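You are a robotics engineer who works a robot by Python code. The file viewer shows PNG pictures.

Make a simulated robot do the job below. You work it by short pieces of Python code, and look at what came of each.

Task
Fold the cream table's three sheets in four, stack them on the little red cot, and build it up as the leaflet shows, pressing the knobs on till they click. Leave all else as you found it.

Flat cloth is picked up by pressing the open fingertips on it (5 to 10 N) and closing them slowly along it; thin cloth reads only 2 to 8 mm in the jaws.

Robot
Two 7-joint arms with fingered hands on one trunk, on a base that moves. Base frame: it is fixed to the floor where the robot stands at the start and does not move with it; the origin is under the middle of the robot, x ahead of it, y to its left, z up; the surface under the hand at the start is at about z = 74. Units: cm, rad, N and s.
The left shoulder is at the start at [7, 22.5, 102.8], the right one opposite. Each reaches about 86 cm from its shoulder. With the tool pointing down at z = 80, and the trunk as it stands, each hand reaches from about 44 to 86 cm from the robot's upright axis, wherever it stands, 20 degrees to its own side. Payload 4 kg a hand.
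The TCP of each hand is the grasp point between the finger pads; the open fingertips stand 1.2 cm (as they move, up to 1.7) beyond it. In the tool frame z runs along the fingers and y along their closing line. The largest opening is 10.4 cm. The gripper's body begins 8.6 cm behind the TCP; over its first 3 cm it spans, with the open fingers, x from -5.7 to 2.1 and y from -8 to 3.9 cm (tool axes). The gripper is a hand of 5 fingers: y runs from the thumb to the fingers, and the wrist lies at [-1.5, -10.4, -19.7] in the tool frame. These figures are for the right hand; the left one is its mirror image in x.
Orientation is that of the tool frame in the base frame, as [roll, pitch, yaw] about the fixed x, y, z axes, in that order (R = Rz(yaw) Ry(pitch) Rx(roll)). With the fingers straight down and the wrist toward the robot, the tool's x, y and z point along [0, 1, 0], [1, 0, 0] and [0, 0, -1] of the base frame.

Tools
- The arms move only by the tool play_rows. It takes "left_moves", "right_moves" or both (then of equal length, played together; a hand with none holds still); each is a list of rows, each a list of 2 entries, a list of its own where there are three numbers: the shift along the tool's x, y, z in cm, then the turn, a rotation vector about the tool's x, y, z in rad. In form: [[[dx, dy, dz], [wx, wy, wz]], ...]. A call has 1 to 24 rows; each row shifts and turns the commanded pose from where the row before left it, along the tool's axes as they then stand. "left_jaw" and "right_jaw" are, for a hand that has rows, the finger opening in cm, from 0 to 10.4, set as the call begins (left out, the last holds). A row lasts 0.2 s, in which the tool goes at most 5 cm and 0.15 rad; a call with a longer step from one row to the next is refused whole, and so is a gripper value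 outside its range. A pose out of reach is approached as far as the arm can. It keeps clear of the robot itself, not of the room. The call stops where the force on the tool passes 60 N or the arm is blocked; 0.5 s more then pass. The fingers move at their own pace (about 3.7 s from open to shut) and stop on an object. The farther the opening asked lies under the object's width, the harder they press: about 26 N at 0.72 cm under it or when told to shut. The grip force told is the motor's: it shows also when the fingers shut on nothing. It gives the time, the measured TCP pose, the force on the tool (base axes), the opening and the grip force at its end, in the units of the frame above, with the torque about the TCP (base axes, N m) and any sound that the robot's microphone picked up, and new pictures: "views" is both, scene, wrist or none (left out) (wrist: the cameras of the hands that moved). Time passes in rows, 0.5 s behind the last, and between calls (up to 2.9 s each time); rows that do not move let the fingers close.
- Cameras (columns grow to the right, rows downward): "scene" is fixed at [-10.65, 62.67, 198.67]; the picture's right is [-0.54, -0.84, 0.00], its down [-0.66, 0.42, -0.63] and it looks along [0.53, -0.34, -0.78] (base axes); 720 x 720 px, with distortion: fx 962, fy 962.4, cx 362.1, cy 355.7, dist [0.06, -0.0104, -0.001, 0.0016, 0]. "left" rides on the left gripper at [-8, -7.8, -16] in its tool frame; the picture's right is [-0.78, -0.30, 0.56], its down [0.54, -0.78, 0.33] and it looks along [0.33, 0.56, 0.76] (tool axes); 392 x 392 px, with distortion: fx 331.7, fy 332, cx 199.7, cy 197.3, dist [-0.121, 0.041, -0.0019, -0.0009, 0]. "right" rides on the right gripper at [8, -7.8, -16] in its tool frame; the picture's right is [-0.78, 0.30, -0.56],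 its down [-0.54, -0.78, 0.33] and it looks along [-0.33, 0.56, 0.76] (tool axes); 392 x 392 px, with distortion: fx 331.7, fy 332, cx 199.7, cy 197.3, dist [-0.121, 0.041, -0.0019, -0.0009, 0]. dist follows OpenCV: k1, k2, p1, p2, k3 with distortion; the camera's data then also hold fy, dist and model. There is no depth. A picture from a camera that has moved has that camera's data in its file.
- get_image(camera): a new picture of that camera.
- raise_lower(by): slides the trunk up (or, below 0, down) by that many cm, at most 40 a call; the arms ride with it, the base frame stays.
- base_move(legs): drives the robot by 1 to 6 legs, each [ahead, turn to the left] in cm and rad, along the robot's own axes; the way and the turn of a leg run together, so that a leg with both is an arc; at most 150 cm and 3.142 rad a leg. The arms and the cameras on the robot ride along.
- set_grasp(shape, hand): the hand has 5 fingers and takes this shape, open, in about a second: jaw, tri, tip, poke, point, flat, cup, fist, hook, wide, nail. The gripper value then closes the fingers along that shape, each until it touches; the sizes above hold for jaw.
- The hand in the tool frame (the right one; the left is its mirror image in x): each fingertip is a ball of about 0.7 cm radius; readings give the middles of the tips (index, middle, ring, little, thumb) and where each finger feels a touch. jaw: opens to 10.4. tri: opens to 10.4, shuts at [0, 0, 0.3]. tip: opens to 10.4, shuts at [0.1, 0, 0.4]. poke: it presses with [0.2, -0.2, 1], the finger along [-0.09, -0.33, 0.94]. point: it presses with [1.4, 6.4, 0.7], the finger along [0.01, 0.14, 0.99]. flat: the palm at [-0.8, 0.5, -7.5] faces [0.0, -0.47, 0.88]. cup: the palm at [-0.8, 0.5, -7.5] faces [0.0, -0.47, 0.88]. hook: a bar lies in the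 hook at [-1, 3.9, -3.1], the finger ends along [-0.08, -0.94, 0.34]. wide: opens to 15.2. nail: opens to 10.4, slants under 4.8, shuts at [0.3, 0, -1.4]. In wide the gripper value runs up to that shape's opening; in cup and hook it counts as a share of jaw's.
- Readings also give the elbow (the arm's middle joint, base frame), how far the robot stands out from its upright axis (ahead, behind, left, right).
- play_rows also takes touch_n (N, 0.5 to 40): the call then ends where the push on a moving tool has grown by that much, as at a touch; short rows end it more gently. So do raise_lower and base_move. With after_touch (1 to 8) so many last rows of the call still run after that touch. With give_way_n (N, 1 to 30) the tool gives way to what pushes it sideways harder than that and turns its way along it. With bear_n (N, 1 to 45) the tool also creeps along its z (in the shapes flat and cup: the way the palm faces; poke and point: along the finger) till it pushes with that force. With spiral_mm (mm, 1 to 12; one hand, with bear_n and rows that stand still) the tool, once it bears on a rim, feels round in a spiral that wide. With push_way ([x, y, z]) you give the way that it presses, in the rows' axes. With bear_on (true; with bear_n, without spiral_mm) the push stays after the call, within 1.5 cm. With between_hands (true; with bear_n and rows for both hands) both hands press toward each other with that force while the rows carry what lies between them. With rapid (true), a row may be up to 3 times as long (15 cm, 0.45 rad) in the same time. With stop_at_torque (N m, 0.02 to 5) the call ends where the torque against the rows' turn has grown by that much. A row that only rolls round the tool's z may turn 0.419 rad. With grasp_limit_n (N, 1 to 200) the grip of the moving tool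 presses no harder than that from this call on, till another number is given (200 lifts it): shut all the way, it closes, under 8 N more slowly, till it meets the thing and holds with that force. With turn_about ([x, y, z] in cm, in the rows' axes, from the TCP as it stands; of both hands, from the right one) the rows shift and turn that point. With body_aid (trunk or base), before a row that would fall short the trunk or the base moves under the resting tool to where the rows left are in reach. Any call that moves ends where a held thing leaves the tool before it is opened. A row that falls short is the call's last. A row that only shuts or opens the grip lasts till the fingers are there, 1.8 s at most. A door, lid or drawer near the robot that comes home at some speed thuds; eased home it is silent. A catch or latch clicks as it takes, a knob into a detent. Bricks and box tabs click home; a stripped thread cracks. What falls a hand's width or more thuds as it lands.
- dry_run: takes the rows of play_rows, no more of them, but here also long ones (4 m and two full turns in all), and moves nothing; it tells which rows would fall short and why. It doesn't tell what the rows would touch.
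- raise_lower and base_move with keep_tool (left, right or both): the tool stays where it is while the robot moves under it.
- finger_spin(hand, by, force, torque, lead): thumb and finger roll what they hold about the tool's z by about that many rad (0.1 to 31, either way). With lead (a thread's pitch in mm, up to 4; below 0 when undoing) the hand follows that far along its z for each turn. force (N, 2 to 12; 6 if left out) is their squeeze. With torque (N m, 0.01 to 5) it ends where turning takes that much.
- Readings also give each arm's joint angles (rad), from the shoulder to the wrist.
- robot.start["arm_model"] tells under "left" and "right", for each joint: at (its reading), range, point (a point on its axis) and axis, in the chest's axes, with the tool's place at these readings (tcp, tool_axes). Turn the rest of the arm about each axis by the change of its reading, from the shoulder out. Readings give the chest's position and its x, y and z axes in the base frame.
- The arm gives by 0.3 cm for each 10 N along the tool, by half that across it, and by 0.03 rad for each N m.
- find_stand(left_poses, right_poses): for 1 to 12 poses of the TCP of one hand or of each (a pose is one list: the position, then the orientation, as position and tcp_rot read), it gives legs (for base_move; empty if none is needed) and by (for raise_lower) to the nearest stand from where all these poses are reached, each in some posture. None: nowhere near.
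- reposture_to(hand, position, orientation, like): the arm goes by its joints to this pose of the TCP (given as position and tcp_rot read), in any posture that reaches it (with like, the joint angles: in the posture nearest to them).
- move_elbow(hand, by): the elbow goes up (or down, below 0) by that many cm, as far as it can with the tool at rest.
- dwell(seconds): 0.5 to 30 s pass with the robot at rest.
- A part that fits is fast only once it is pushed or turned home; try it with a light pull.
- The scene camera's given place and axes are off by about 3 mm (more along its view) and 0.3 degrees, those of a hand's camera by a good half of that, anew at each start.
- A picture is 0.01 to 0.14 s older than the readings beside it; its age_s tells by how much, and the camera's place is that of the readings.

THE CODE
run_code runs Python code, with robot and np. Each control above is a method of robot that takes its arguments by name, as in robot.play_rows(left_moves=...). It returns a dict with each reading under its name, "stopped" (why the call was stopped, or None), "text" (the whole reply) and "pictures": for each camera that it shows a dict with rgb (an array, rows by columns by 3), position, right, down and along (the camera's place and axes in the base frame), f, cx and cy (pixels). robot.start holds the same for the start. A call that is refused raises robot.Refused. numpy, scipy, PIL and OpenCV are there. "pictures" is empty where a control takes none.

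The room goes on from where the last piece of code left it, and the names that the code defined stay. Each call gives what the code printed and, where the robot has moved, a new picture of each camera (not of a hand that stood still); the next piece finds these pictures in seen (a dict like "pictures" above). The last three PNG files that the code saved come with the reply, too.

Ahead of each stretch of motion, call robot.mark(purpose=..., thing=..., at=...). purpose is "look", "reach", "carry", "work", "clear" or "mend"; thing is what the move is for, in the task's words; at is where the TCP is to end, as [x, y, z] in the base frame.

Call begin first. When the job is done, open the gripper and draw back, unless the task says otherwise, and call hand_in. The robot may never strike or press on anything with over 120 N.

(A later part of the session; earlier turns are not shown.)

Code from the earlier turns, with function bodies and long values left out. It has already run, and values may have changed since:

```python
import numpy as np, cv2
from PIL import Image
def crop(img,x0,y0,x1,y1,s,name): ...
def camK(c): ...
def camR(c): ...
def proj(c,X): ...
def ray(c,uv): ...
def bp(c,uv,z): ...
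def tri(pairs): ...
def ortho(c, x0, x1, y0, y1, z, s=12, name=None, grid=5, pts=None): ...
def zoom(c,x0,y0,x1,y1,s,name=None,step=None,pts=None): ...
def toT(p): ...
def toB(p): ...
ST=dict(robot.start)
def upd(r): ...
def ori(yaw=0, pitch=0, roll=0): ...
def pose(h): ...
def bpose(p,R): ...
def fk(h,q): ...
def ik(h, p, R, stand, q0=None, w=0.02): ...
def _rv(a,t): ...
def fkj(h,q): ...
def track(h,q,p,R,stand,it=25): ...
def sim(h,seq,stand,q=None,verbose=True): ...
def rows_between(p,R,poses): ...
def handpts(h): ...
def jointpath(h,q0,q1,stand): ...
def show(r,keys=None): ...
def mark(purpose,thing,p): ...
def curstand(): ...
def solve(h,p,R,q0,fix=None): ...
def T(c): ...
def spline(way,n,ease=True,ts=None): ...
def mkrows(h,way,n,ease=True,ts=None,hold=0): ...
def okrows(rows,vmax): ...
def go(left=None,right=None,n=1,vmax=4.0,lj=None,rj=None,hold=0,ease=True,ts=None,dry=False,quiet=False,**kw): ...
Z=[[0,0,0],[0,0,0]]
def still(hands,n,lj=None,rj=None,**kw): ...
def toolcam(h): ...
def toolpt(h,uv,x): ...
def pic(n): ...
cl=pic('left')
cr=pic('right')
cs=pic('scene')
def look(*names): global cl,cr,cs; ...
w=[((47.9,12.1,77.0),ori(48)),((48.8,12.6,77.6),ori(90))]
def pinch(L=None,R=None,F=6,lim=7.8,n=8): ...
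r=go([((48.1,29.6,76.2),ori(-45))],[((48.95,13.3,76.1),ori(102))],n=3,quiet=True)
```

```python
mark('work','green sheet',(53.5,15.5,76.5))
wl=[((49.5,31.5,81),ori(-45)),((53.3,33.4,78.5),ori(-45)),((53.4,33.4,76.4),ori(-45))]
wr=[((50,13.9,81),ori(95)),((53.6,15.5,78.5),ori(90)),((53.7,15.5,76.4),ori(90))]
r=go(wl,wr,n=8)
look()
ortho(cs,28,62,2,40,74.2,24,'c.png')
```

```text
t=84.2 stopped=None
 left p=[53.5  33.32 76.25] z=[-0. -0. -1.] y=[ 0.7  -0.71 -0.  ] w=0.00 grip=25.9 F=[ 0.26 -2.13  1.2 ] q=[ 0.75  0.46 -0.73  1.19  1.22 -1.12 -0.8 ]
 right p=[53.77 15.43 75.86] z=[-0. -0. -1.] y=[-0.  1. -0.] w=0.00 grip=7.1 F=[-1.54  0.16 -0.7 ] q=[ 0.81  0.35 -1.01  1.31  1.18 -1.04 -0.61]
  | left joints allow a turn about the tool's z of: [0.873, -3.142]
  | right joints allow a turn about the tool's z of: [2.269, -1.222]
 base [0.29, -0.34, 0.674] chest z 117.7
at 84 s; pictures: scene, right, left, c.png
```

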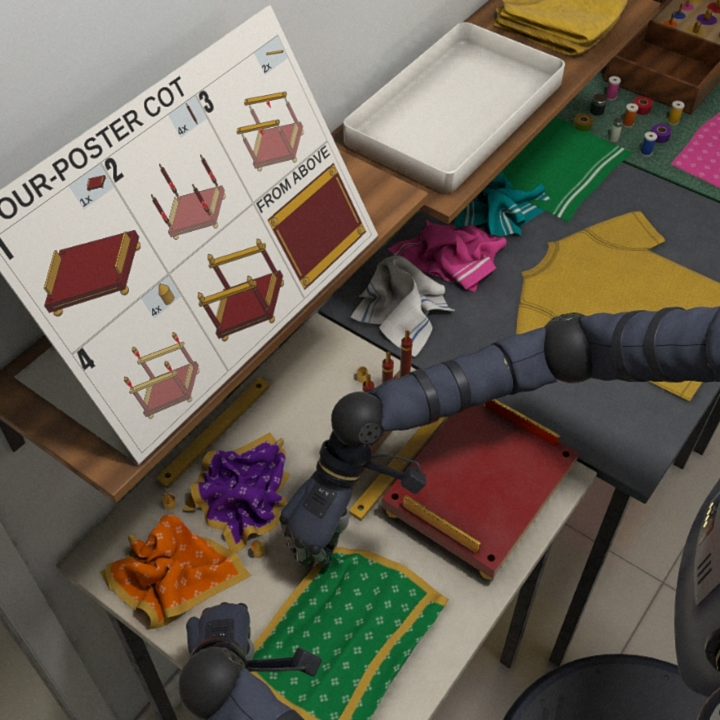

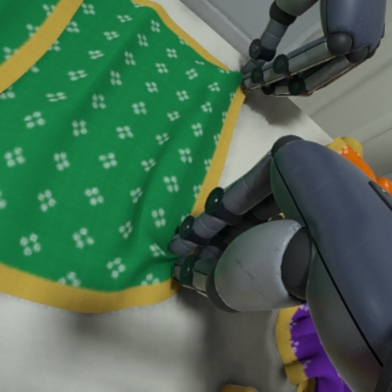

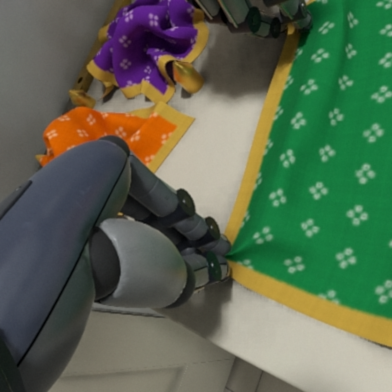

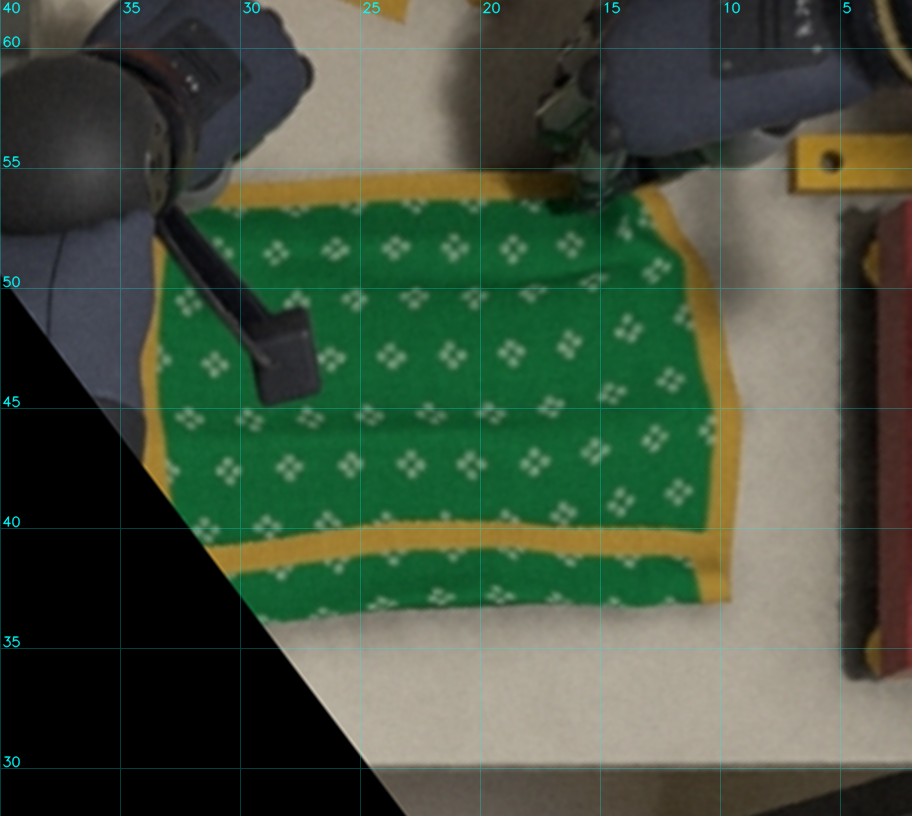

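```python
mark('clear','green sheet',(53.7,15.5,76.2))
r=robot.play_rows(left_moves=[Z]*3,right_moves=[Z]*3,left_jaw=3.4,right_jaw=3.4);upd(r)
mark('reach','green sheet',(45.1,11.3,77.5))
wl=[((52.5,33.4,79.3),ori(-42)),((46,32.6,79.3),ori(-15)),((43.45,32.2,77.5),ori(-5))]
wr=[((52.8,15,79.3),ori(84)),((47,12,79.3),ori(30)),((45.1,11.3,77.5),ori(14))]
r=go(wl,wr,n=11)
look()
ortho(cs,28,62,2,40,74.2,24,'c.png')
Image.fromarray(np.hstack([ortho(cl,32,58,20,38,74.25,34,grid=2),ortho(cr,32,58,6,24,74.25,34,grid=2)])).save('a.png')
```

```text
t=88.7 stopped=None
 left p=[43.46 32.19 77.59] z=[ 0. -0. -1.] y=[ 1.   -0.08  0.  ] w=3.55 grip=0.2 F=[0.13 0.06 0.1 ] q=[ 0.35  0.65 -0.62  1.9   0.54 -1.14  0.34]
 right p=[45.03 11.27 77.5 ] z=[ 0.01  0.   -1.  ] y=[0.97 0.24 0.01] w=3.18 grip=0.1 F=[-0.35 -0.94 -0.9 ] q=[ 0.41  0.27 -0.97  1.93 -0.07 -1.6   1.04]
  | left joints allow a turn about the tool's z of: [3.316, -1.745]
  | right joints allow a turn about the tool's z of: [0.873, -4.189]
 base [0.29, -0.34, 0.674] chest z 117.7
at 89 s; pictures: scene, right, left, c.png, a.png
```

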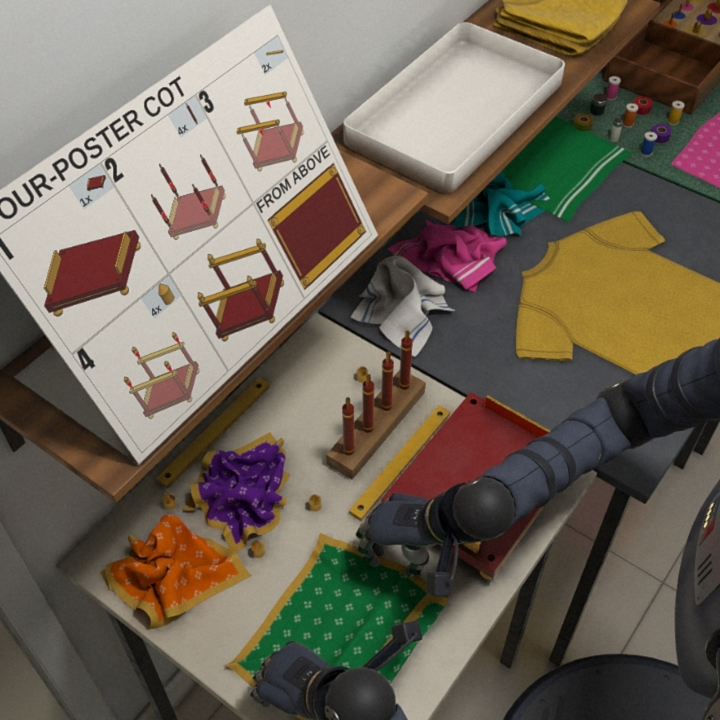

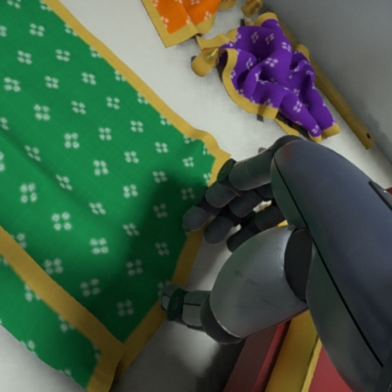

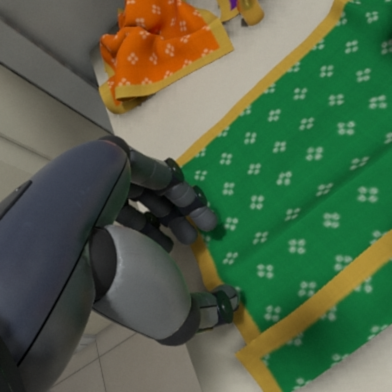

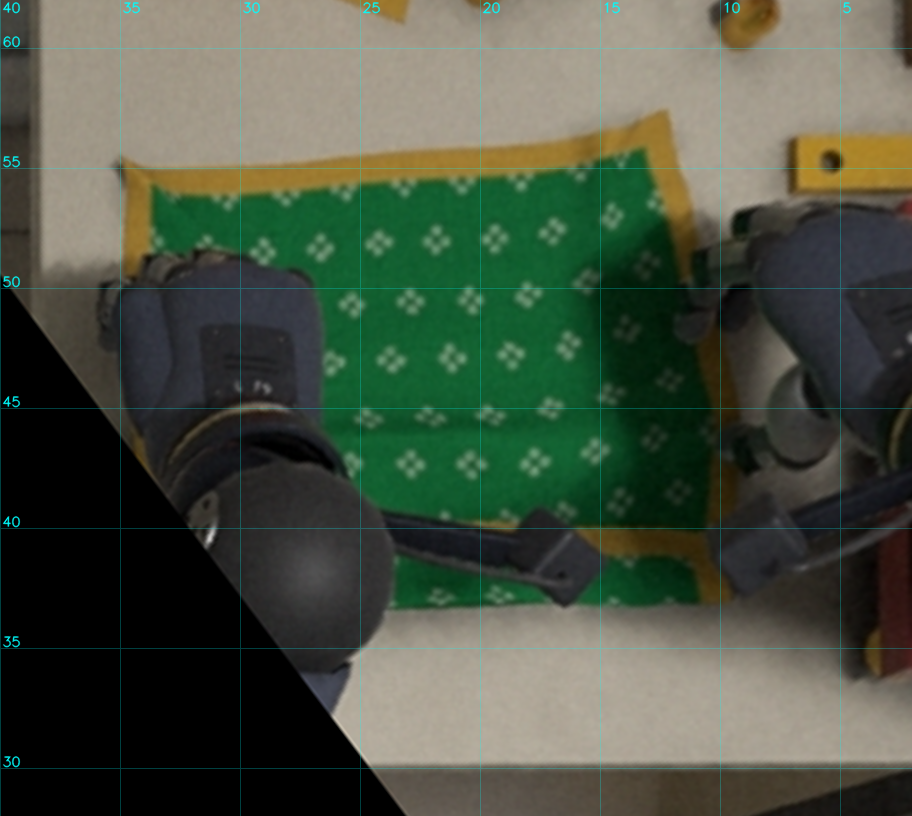

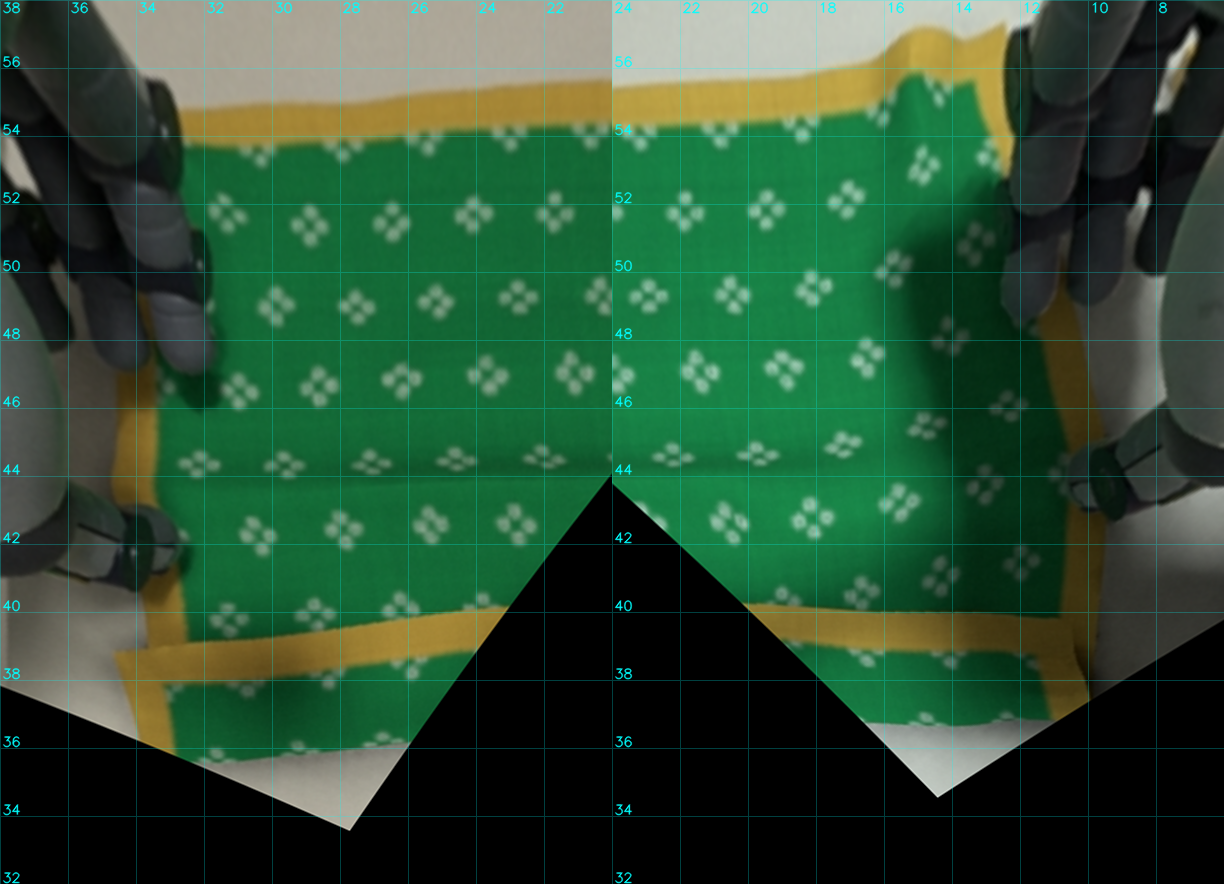

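```python
OFF={'left':np.zeros(3),'right':np.zeros(3)}
def mkrows(h,way,n,ease=True,ts=None,hold=0):
    p,R=pose(h);p=p+OFF[h];seq=spline([(p,R)]+list(way),n,ease,ts)
    return rows_between(p,R,seq)+[[[0,0,0],[0,0,0]]]*hold
_go=go
def go(left=None,right=None,**kw):
    r=_go(left,right,**kw)
    if not kw.get('dry'):
        if left is not None: OFF['left']=np.zeros(3)
        if right is not None: OFF['right']=np.zeros(3)
    return r
_pinch=pinch
def pinch(L=None,R=None,**kw):
    r=_pinch(L,R,**kw)
    if L: OFF['left']=np.array([0,0,-.35])
    if R: OFF['right']=np.array([0,0,-.35])
    return r
mark('reach','green sheet',(45.1,11.8,75.3))
r=go([((43.3,32.2,75.9),ori(-5))],[((45.1,11.8,75.9),ori(14))],n=2,quiet=True)
mark('work','green sheet',(45.1,11.8,75.3))
r=pinch(True,True)
look('left','right')
Image.fromarray(np.hstack([zoom(cl,110,150,310,350,3.5),zoom(cr,90,150,290,350,3.5)])).save('a.png')
```

```text
pressed [('left', array([43.35, 32.12, 75.25]), 5.8, None), ('right', array([45.18, 11.88, 75.19]), 5.6, None)] None
t=95.0 stopped=None
 left p=[43.36 32.05 75.31] z=[ 0. -0. -1.] y=[ 1.   -0.09  0.  ] w=0.00 grip=7.9 F=[-0.17 -1.86  6.1 ] q=[ 0.33  0.64 -0.64  1.85  0.52 -1.08  0.31]
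 right p=[45.06 11.92 75.27] z=[-0.01  0.01 -1.  ] y=[ 0.97  0.24 -0.  ] w=0.00 grip=7.8 F=[-0.2 -1.1  6.3] q=[ 0.41  0.27 -0.99  1.85 -0.07 -1.54  1.07]
  | left_mean force: [0.52, -1.71, 5.89]
  | right_mean force: [0.09, -1.13, 5.88]
  | left joints allow a turn about the tool's z of: [3.316, -1.92]
  | right joints allow a turn about the tool's z of: [0.873, -4.189]
 base [0.29, -0.34, 0.674] chest z 117.6
left tips [[-0.64, 0.56, 0.47], [1.03, 0.52, 0.39], [2.74, 0.0, -0.05], [4.33, 0.21, -1.32], [-0.05, -0.75, 0.37]]
right tips [[0.6, 0.4, 0.47], [-1.13, 0.41, 0.4], [-2.83, -0.15, -0.05], [-4.3, 0.22, -1.26], [0.03, -0.91, 0.41]]
at 95 s; pictures: scene, right, left, a.png
```

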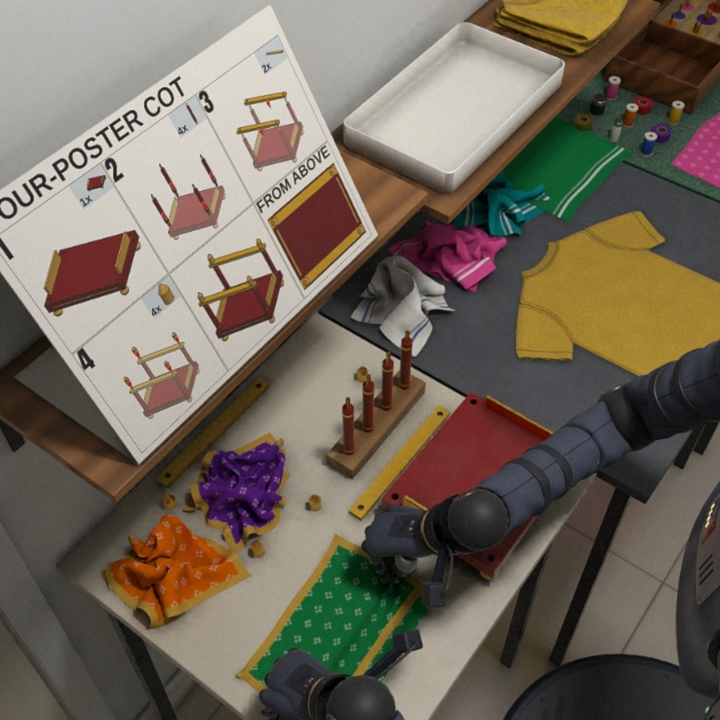

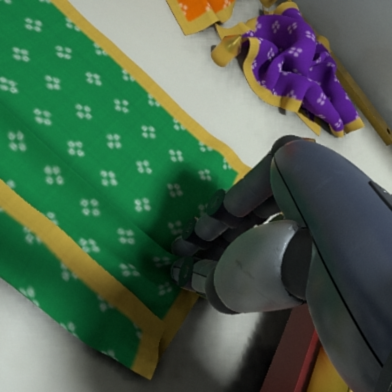

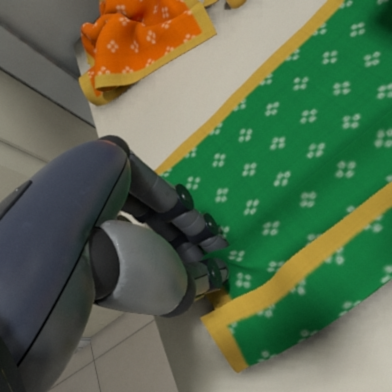

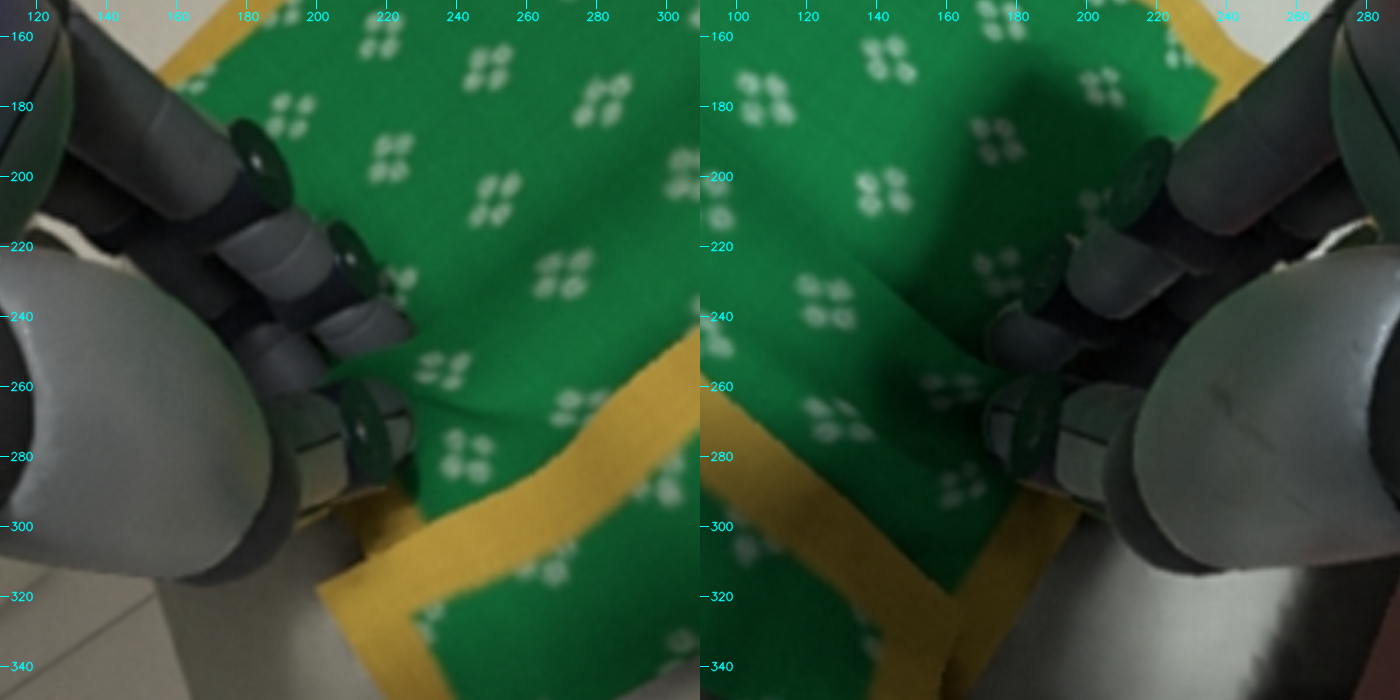

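```python
mark('work','green sheet',(42,11.9,90))
r=go([((43.2,32.2,80),ori(-5)),((41,32.4,90.5),ori(-5,8))],[((44,11.9,80),ori(8)),((41,11.9,90.5),ori(5,8))],n=8)
look()
zoom(cs,230,470,500,720,4,'b.png')
```

```text
t=97.1 stopped=None
 left p=[41.04 32.47 90.49] z=[ 0.14 -0.01 -0.99] y=[ 0.99 -0.08  0.14] w=0.00 grip=8.3 F=[-0.45 -2.61 -0.4 ] q=[ 0.39  0.78 -0.47  2.23  0.65 -1.31  0.43]
 right p=[41.1  11.88 90.51] z=[ 0.14  0.01 -0.99] y=[0.99 0.09 0.14] w=0.00 grip=7.4 F=[ 0.41  0.81 -0.7 ] q=[ 0.36 -0.03 -0.89  2.17 -0.48 -2.01  0.83]
  | left joints allow a turn about the tool's z of: [3.665, -1.047]
  | right joints allow a turn about the tool's z of: [0.0, -4.887]
 base [0.29, -0.34, 0.674] chest z 117.7
at 98 s; pictures: scene, right, left, b.png
```

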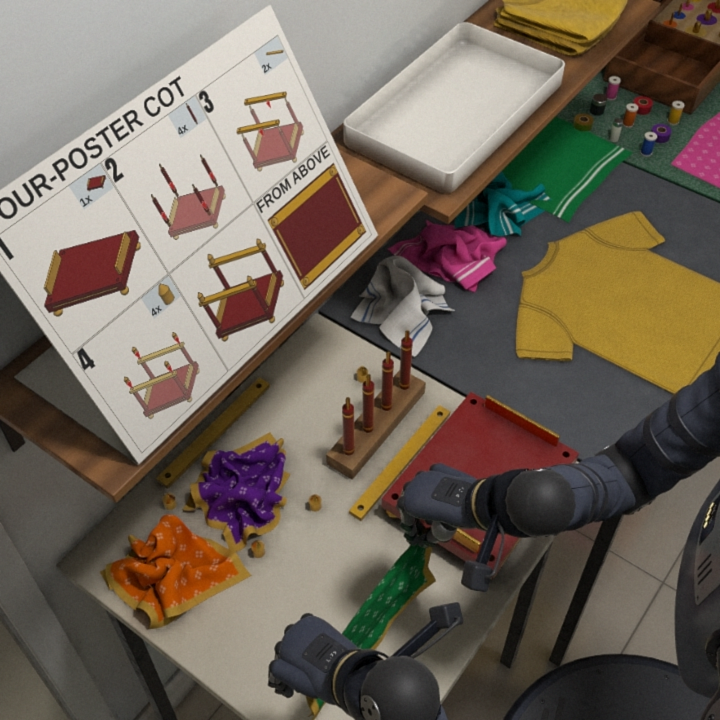

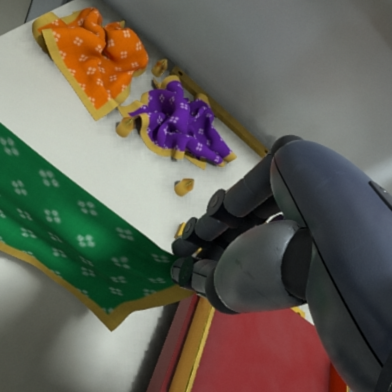

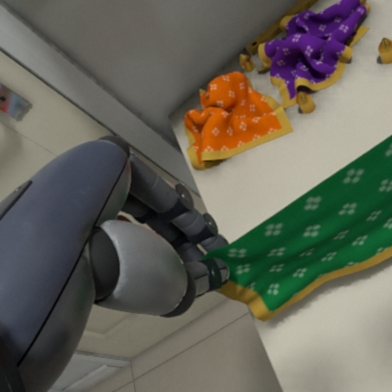

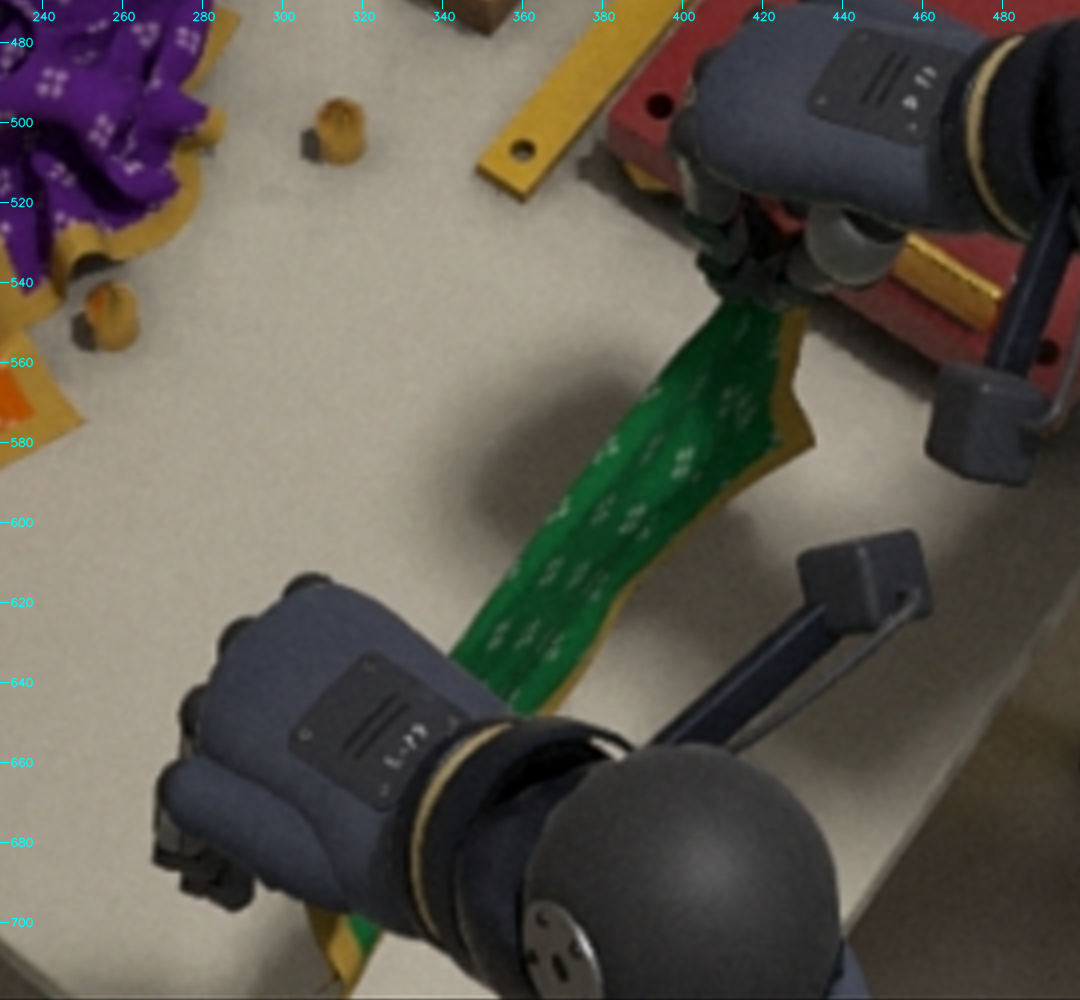

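```python
wl=[((42.5,32.4,87.4),ori(-5,5)),((47,32.4,84.5),ori(-5,0)),((54.7,32.4,76.3),ori(-5,-15))]
wr=[((42.5,11.9,87.4),ori(5,5)),((47,11.9,84.5),ori(5,0)),((54.7,11.9,76.3),ori(5,-15))]
t=go(wl,wr,n=11,dry=True)
if 'every row' in t:
    mark('work','green sheet',(54.7,11.9,76.3))
    r=go(wl,wr,n=11)
    look()
    ortho(cs,34,64,2,40,74.4,24,'c.png')
    Image.fromarray(np.hstack([ortho(cl,38,60,20,38,74.4,34,grid=2),ortho(cr,38,60,6,24,74.4,34,grid=2)])).save('a.png')
```

```text
dry n=11: every row is in reach
t=101.4 stopped=None
 left p=[54.69 32.36 76.28] z=[-0.26  0.02 -0.97] y=[ 0.96 -0.09 -0.26] w=0.00 grip=8.1 F=[-0.01 -2.56  0.4 ] q=[ 0.78  0.32 -0.74  1.21  0.66 -1.3   0.12]
 right p=[54.69 11.88 76.35] z=[-0.25 -0.02 -0.97] y=[ 0.96  0.08 -0.25] w=0.00 grip=7.6 F=[-0.03  0.76 -0.1 ] q=[ 0.58  0.09 -0.67  1.46  0.13 -1.61  0.86]
  | left joints allow a turn about the tool's z of: [1.047, -1.745]
  | right joints allow a turn about the tool's z of: [1.047, -2.094]
 base [0.29, -0.34, 0.674] chest z 117.7
at 102 s; pictures: scene, right, left, c.png, a.png
```

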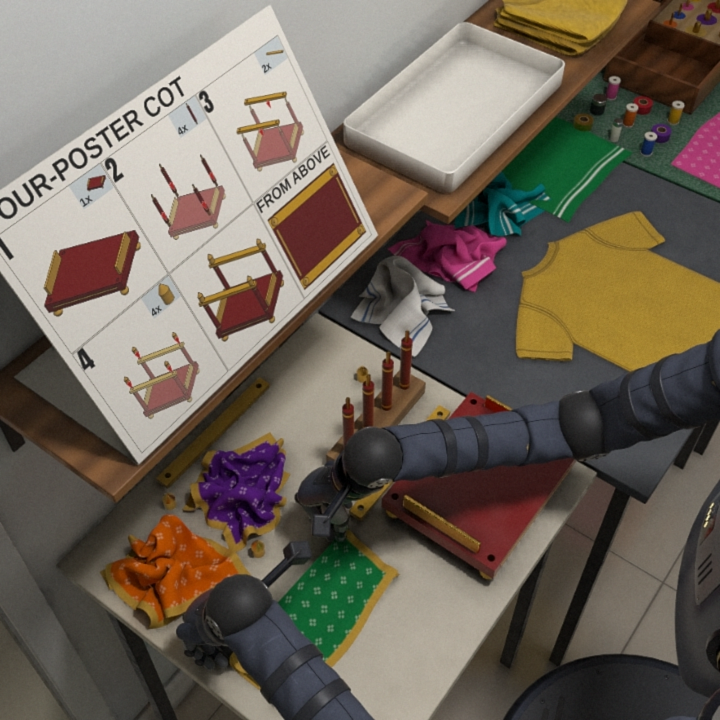

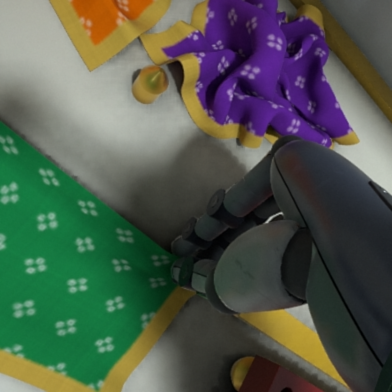

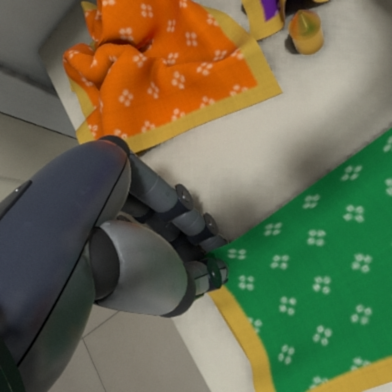

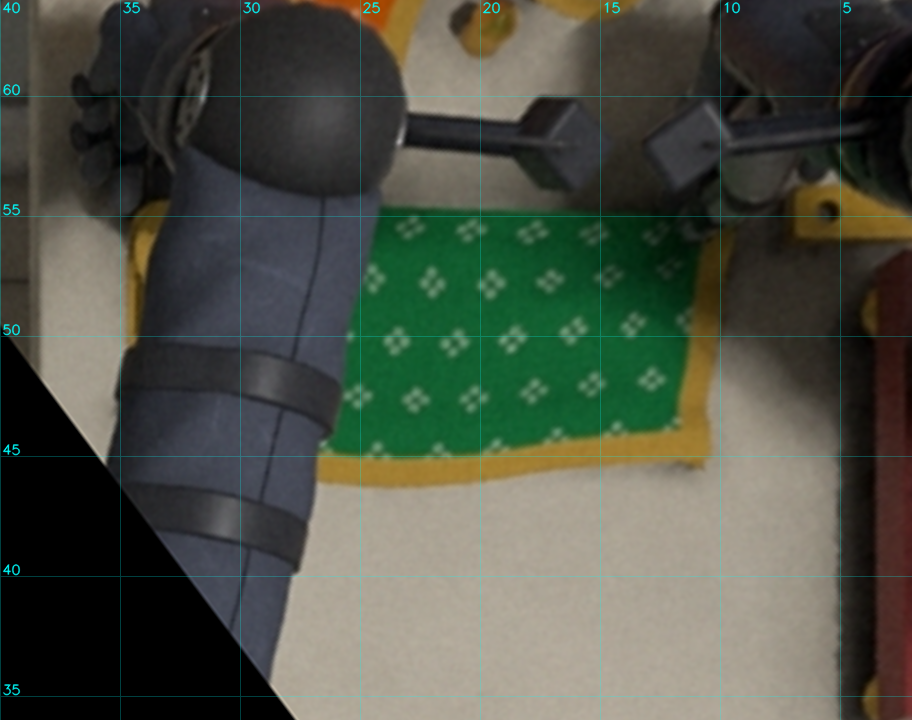

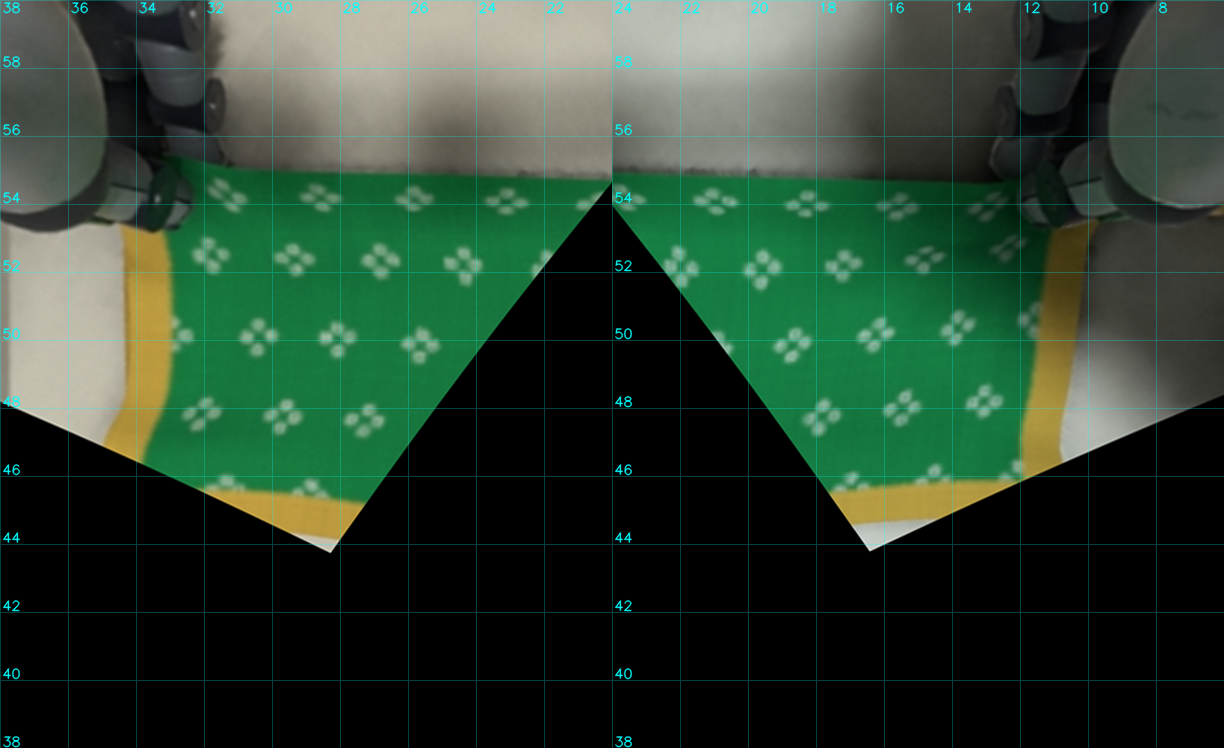

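```python
mark('clear','green sheet',(55.3,11.9,76.6))
r=go([((55.4,32.4,76.7),ori(-5,-12))],[((55.4,11.9,76.7),ori(5,-12))],n=3,lj=3.8,rj=3.8,quiet=True)
wl=[((55,32.4,80),ori(-12,-5)),((47.5,29,80.5),ori(-62)),((45.3,22.6,78.5),ori(-90))]
wr=[((55,12,80),ori(12,-5)),((54.8,16,80.5),ori(62)),((54.8,22.6,78.5),ori(90))]
t=go(wl,wr,n=14,dry=True,ts=[0,1.5,6,10])
if 'every row' in t:
    mark('reach','green sheet',(54.8,22.6,78.5))
    r=go(wl,wr,n=14,ts=[0,1.5,6,10])
    look()
    ortho(cs,34,64,2,40,74.5,24,'c.png')
    Image.fromarray(np.vstack([ortho(cl,40,58,6,38,74.5,32,grid=2),ortho(cr,40,58,6,38,74.5,32,grid=2)])).save('a.png')
```

```text
dry n=17: every row is in reach
t=106.5 stopped=None
 left p=[45.22 22.63 78.48] z=[-0.01  0.   -1.  ] y=[ 0. -1. -0.] w=3.74 grip=0.0 F=[0.84 0.54 0.8 ] q=[ 0.75  0.41 -0.83  1.39  1.4  -1.48 -1.23]
 right p=[54.81 22.55 78.47] z=[ 0. -0. -1.] y=[ 0.  1. -0.] w=3.77 grip=0.1 F=[-1.06 -1.1  -0.5 ] q=[ 0.86  0.12 -0.91  1.11  1.06 -1.11 -0.62]
  | left joints allow a turn about the tool's z of: [1.396, -2.967]
  | right joints allow a turn about the tool's z of: [1.571, -0.698]
 base [0.29, -0.34, 0.674] chest z 117.7
at 106 s; pictures: scene, right, left, c.png, a.png
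```

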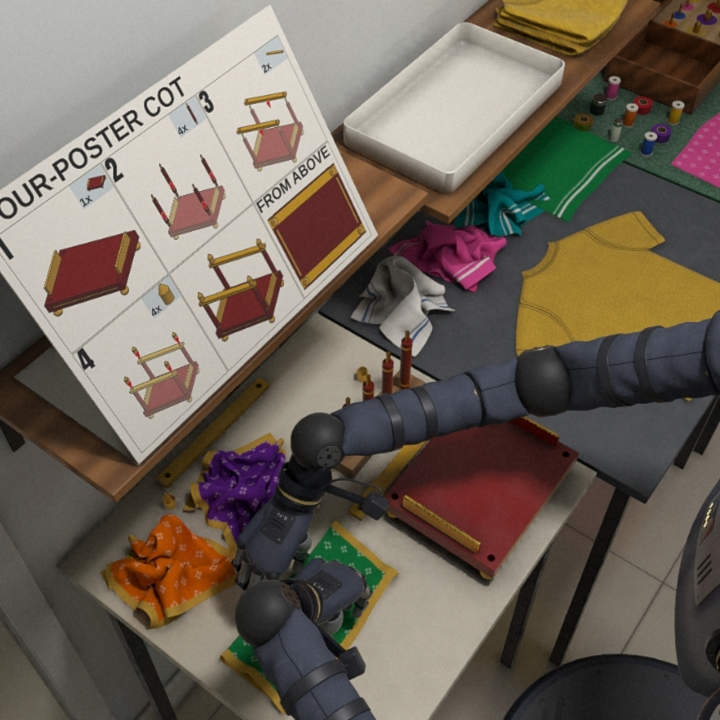

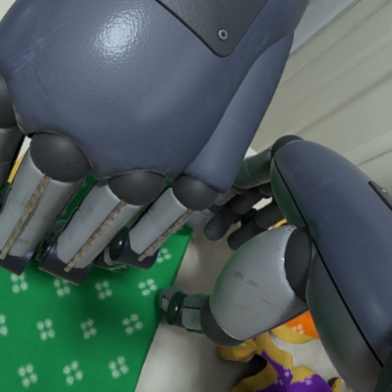

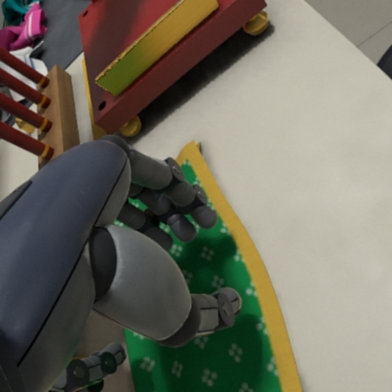

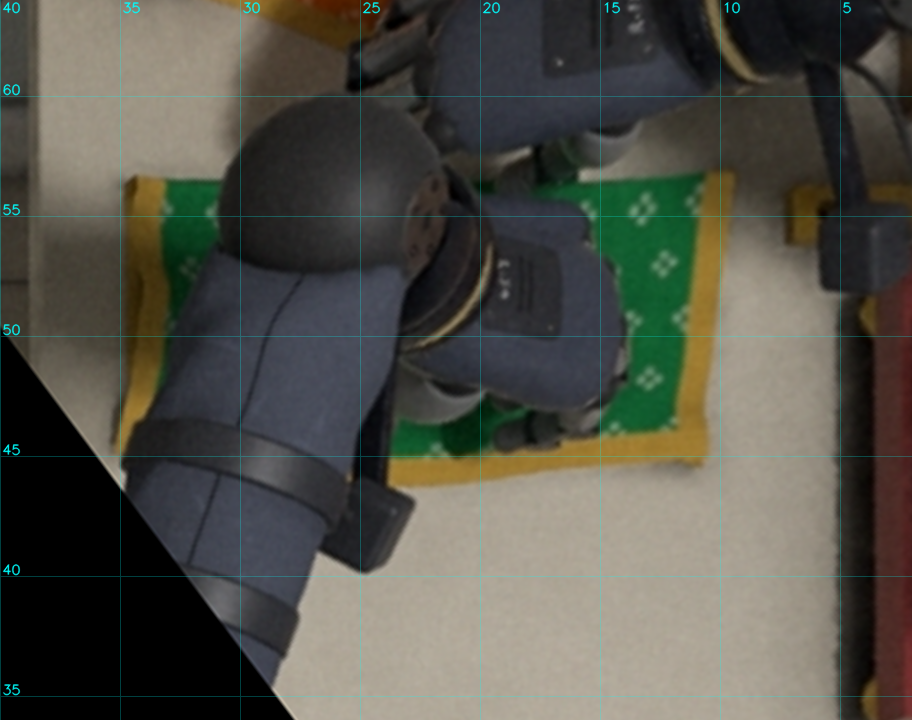

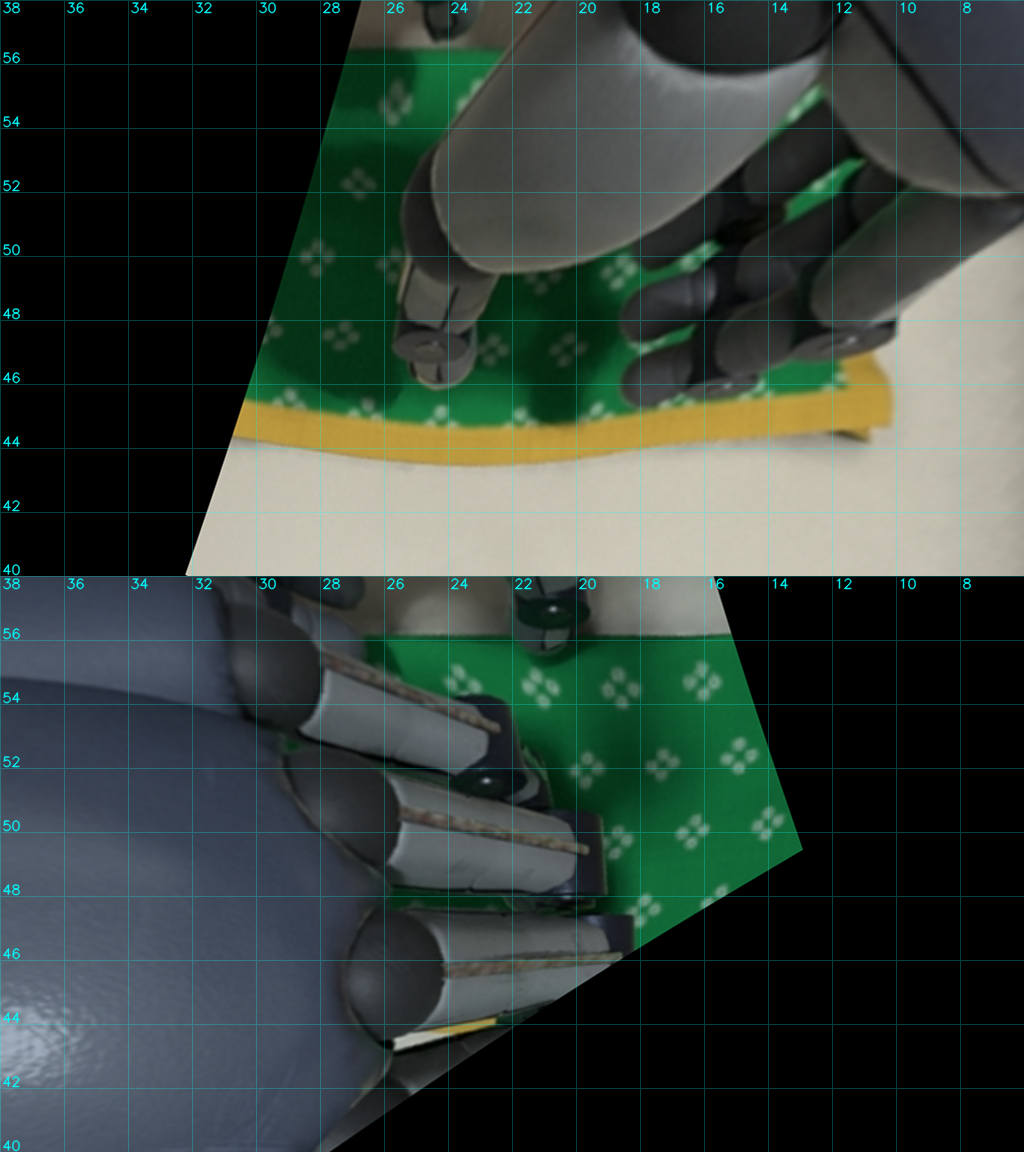

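```python
mark('reach','green sheet',(55.2,22.25,75.5))
r=go([((45.9,22.75,76.2),ori(-90))],[((55.2,22.25,76.2),ori(90))],n=3,quiet=True)
mark('work','green sheet',(55.2,22.25,75.5))
r=pinch(True,True,F=8,n=9)
look()
Image.fromarray(np.hstack([zoom(cl,110,150,330,392,3),zoom(cr,70,150,290,392,3)])).save('a.png')
```

```text
pressed [('left', array([45.89, 22.75, 75.32]), 5.6, None), ('right', array([55.22, 22.28, 75.22]), 7.2, None)] None
t=113.2 stopped=None
 left p=[45.98 22.77 75.48] z=[ 0.01  0.01 -1.  ] y=[ 0.   -1.   -0.01] w=0.00 grip=8.0 F=[ 1.26 -0.05  7.7 ] q=[ 0.73  0.38 -0.84  1.29  1.37 -1.43 -1.32]
 right p=[55.11 22.36 75.26] z=[ 0.01  0.   -1.  ] y=[0. 1. 0.] w=0.00 grip=7.8 F=[-0.96 -1.99  9.4 ] q=[ 0.84  0.1  -0.9   1.02  1.07 -1.04 -0.7 ]
  | left_mean force: [1.18, 0.18, 8.25]
  | right_mean force: [-0.07, -2.12, 7.83]
  | left joints allow a turn about the tool's z of: [1.396, -2.793]
  | right joints allow a turn about the tool's z of: [1.745, -0.524]
 base [0.29, -0.34, 0.674] chest z 117.7
left tips [[-0.63, 0.42, 0.49], [1.1, 0.61, 0.49], [2.74, -0.03, 0.07], [4.36, 0.09, -1.18], [0.07, -0.91, 0.42]]
right tips [[0.71, 0.34, 0.35], [-1.06, 0.04, 0.29], [-2.83, -0.02, 0.1], [-4.36, 0.14, -1.18], [-0.08, -0.85, 0.22]]
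at 113 s; pictures: scene, right, left, a.png
```

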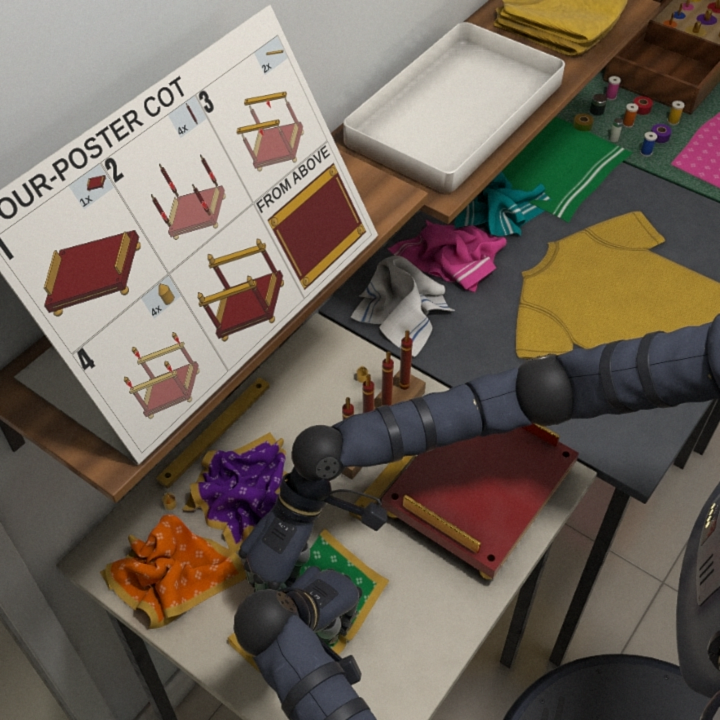

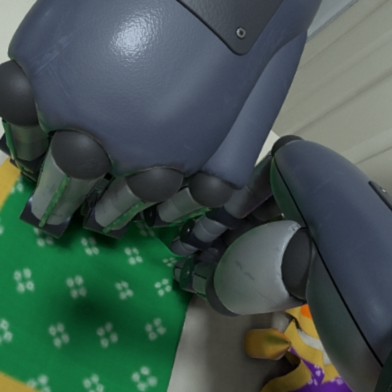

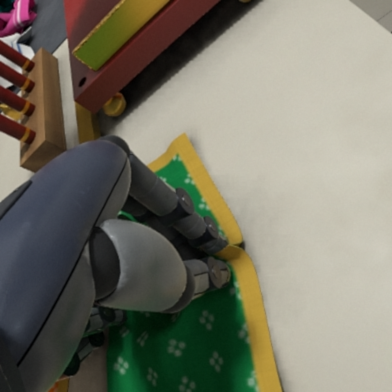

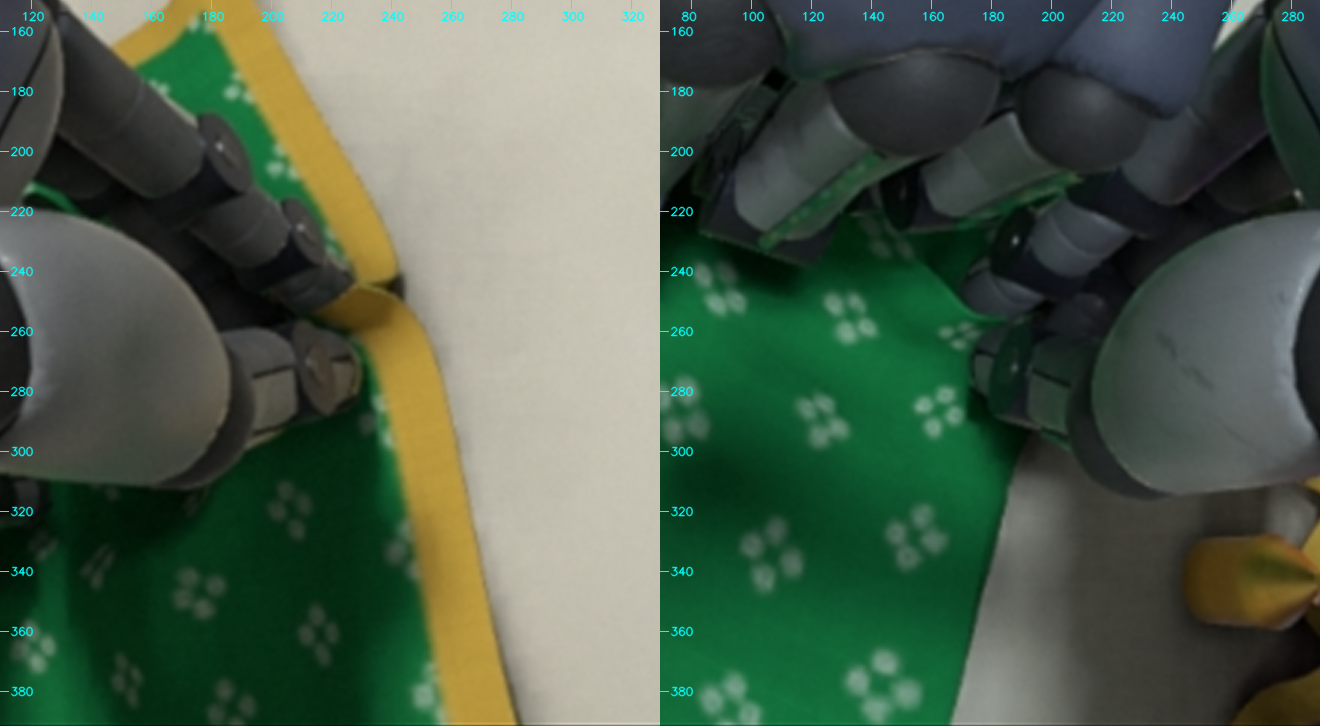

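```python
wl=[((45.7,22.7,81),ori(-90)),((43,20,91),ori(-90))]
wr=[((55.05,22.4,81),ori(90)),((52.4,19.9,91),ori(90))]
t=go(wl,wr,n=8,dry=True)
mark('carry','green sheet',(52.4,19.9,91))
r=go(wl,wr,n=8)
look()
zoom(cs,230,470,500,720,4,'b.png')
zoom(cl,120,150,392,392,3.5,'a.png')
```

```text
dry n=8: every row is in reach
t=115.3 stopped=None
 left p=[42.95 20.1  90.92] z=[-0.01  0.   -1.  ] y=[-0.01 -1.   -0.  ] w=0.00 grip=7.3 F=[ 0.39  0.17 -1.  ] q=[ 0.86  0.44 -0.76  1.67  1.48 -1.64 -0.92]
 right p=[52.55 19.76 90.83] z=[ 0. -0. -1.] y=[-0.  1. -0.] w=0.00 grip=7.3 F=[-0.37 -1.25 -0.3 ] q=[ 0.95  0.23 -0.84  1.48  1.09 -1.37 -0.38]
  | left joints allow a turn about the tool's z of: [1.396, -2.094]
  | right joints allow a turn about the tool's z of: [1.745, -1.396]
 base [0.29, -0.34, 0.674] chest z 117.7
at 116 s; pictures: scene, right, left, b.png, a.png
```

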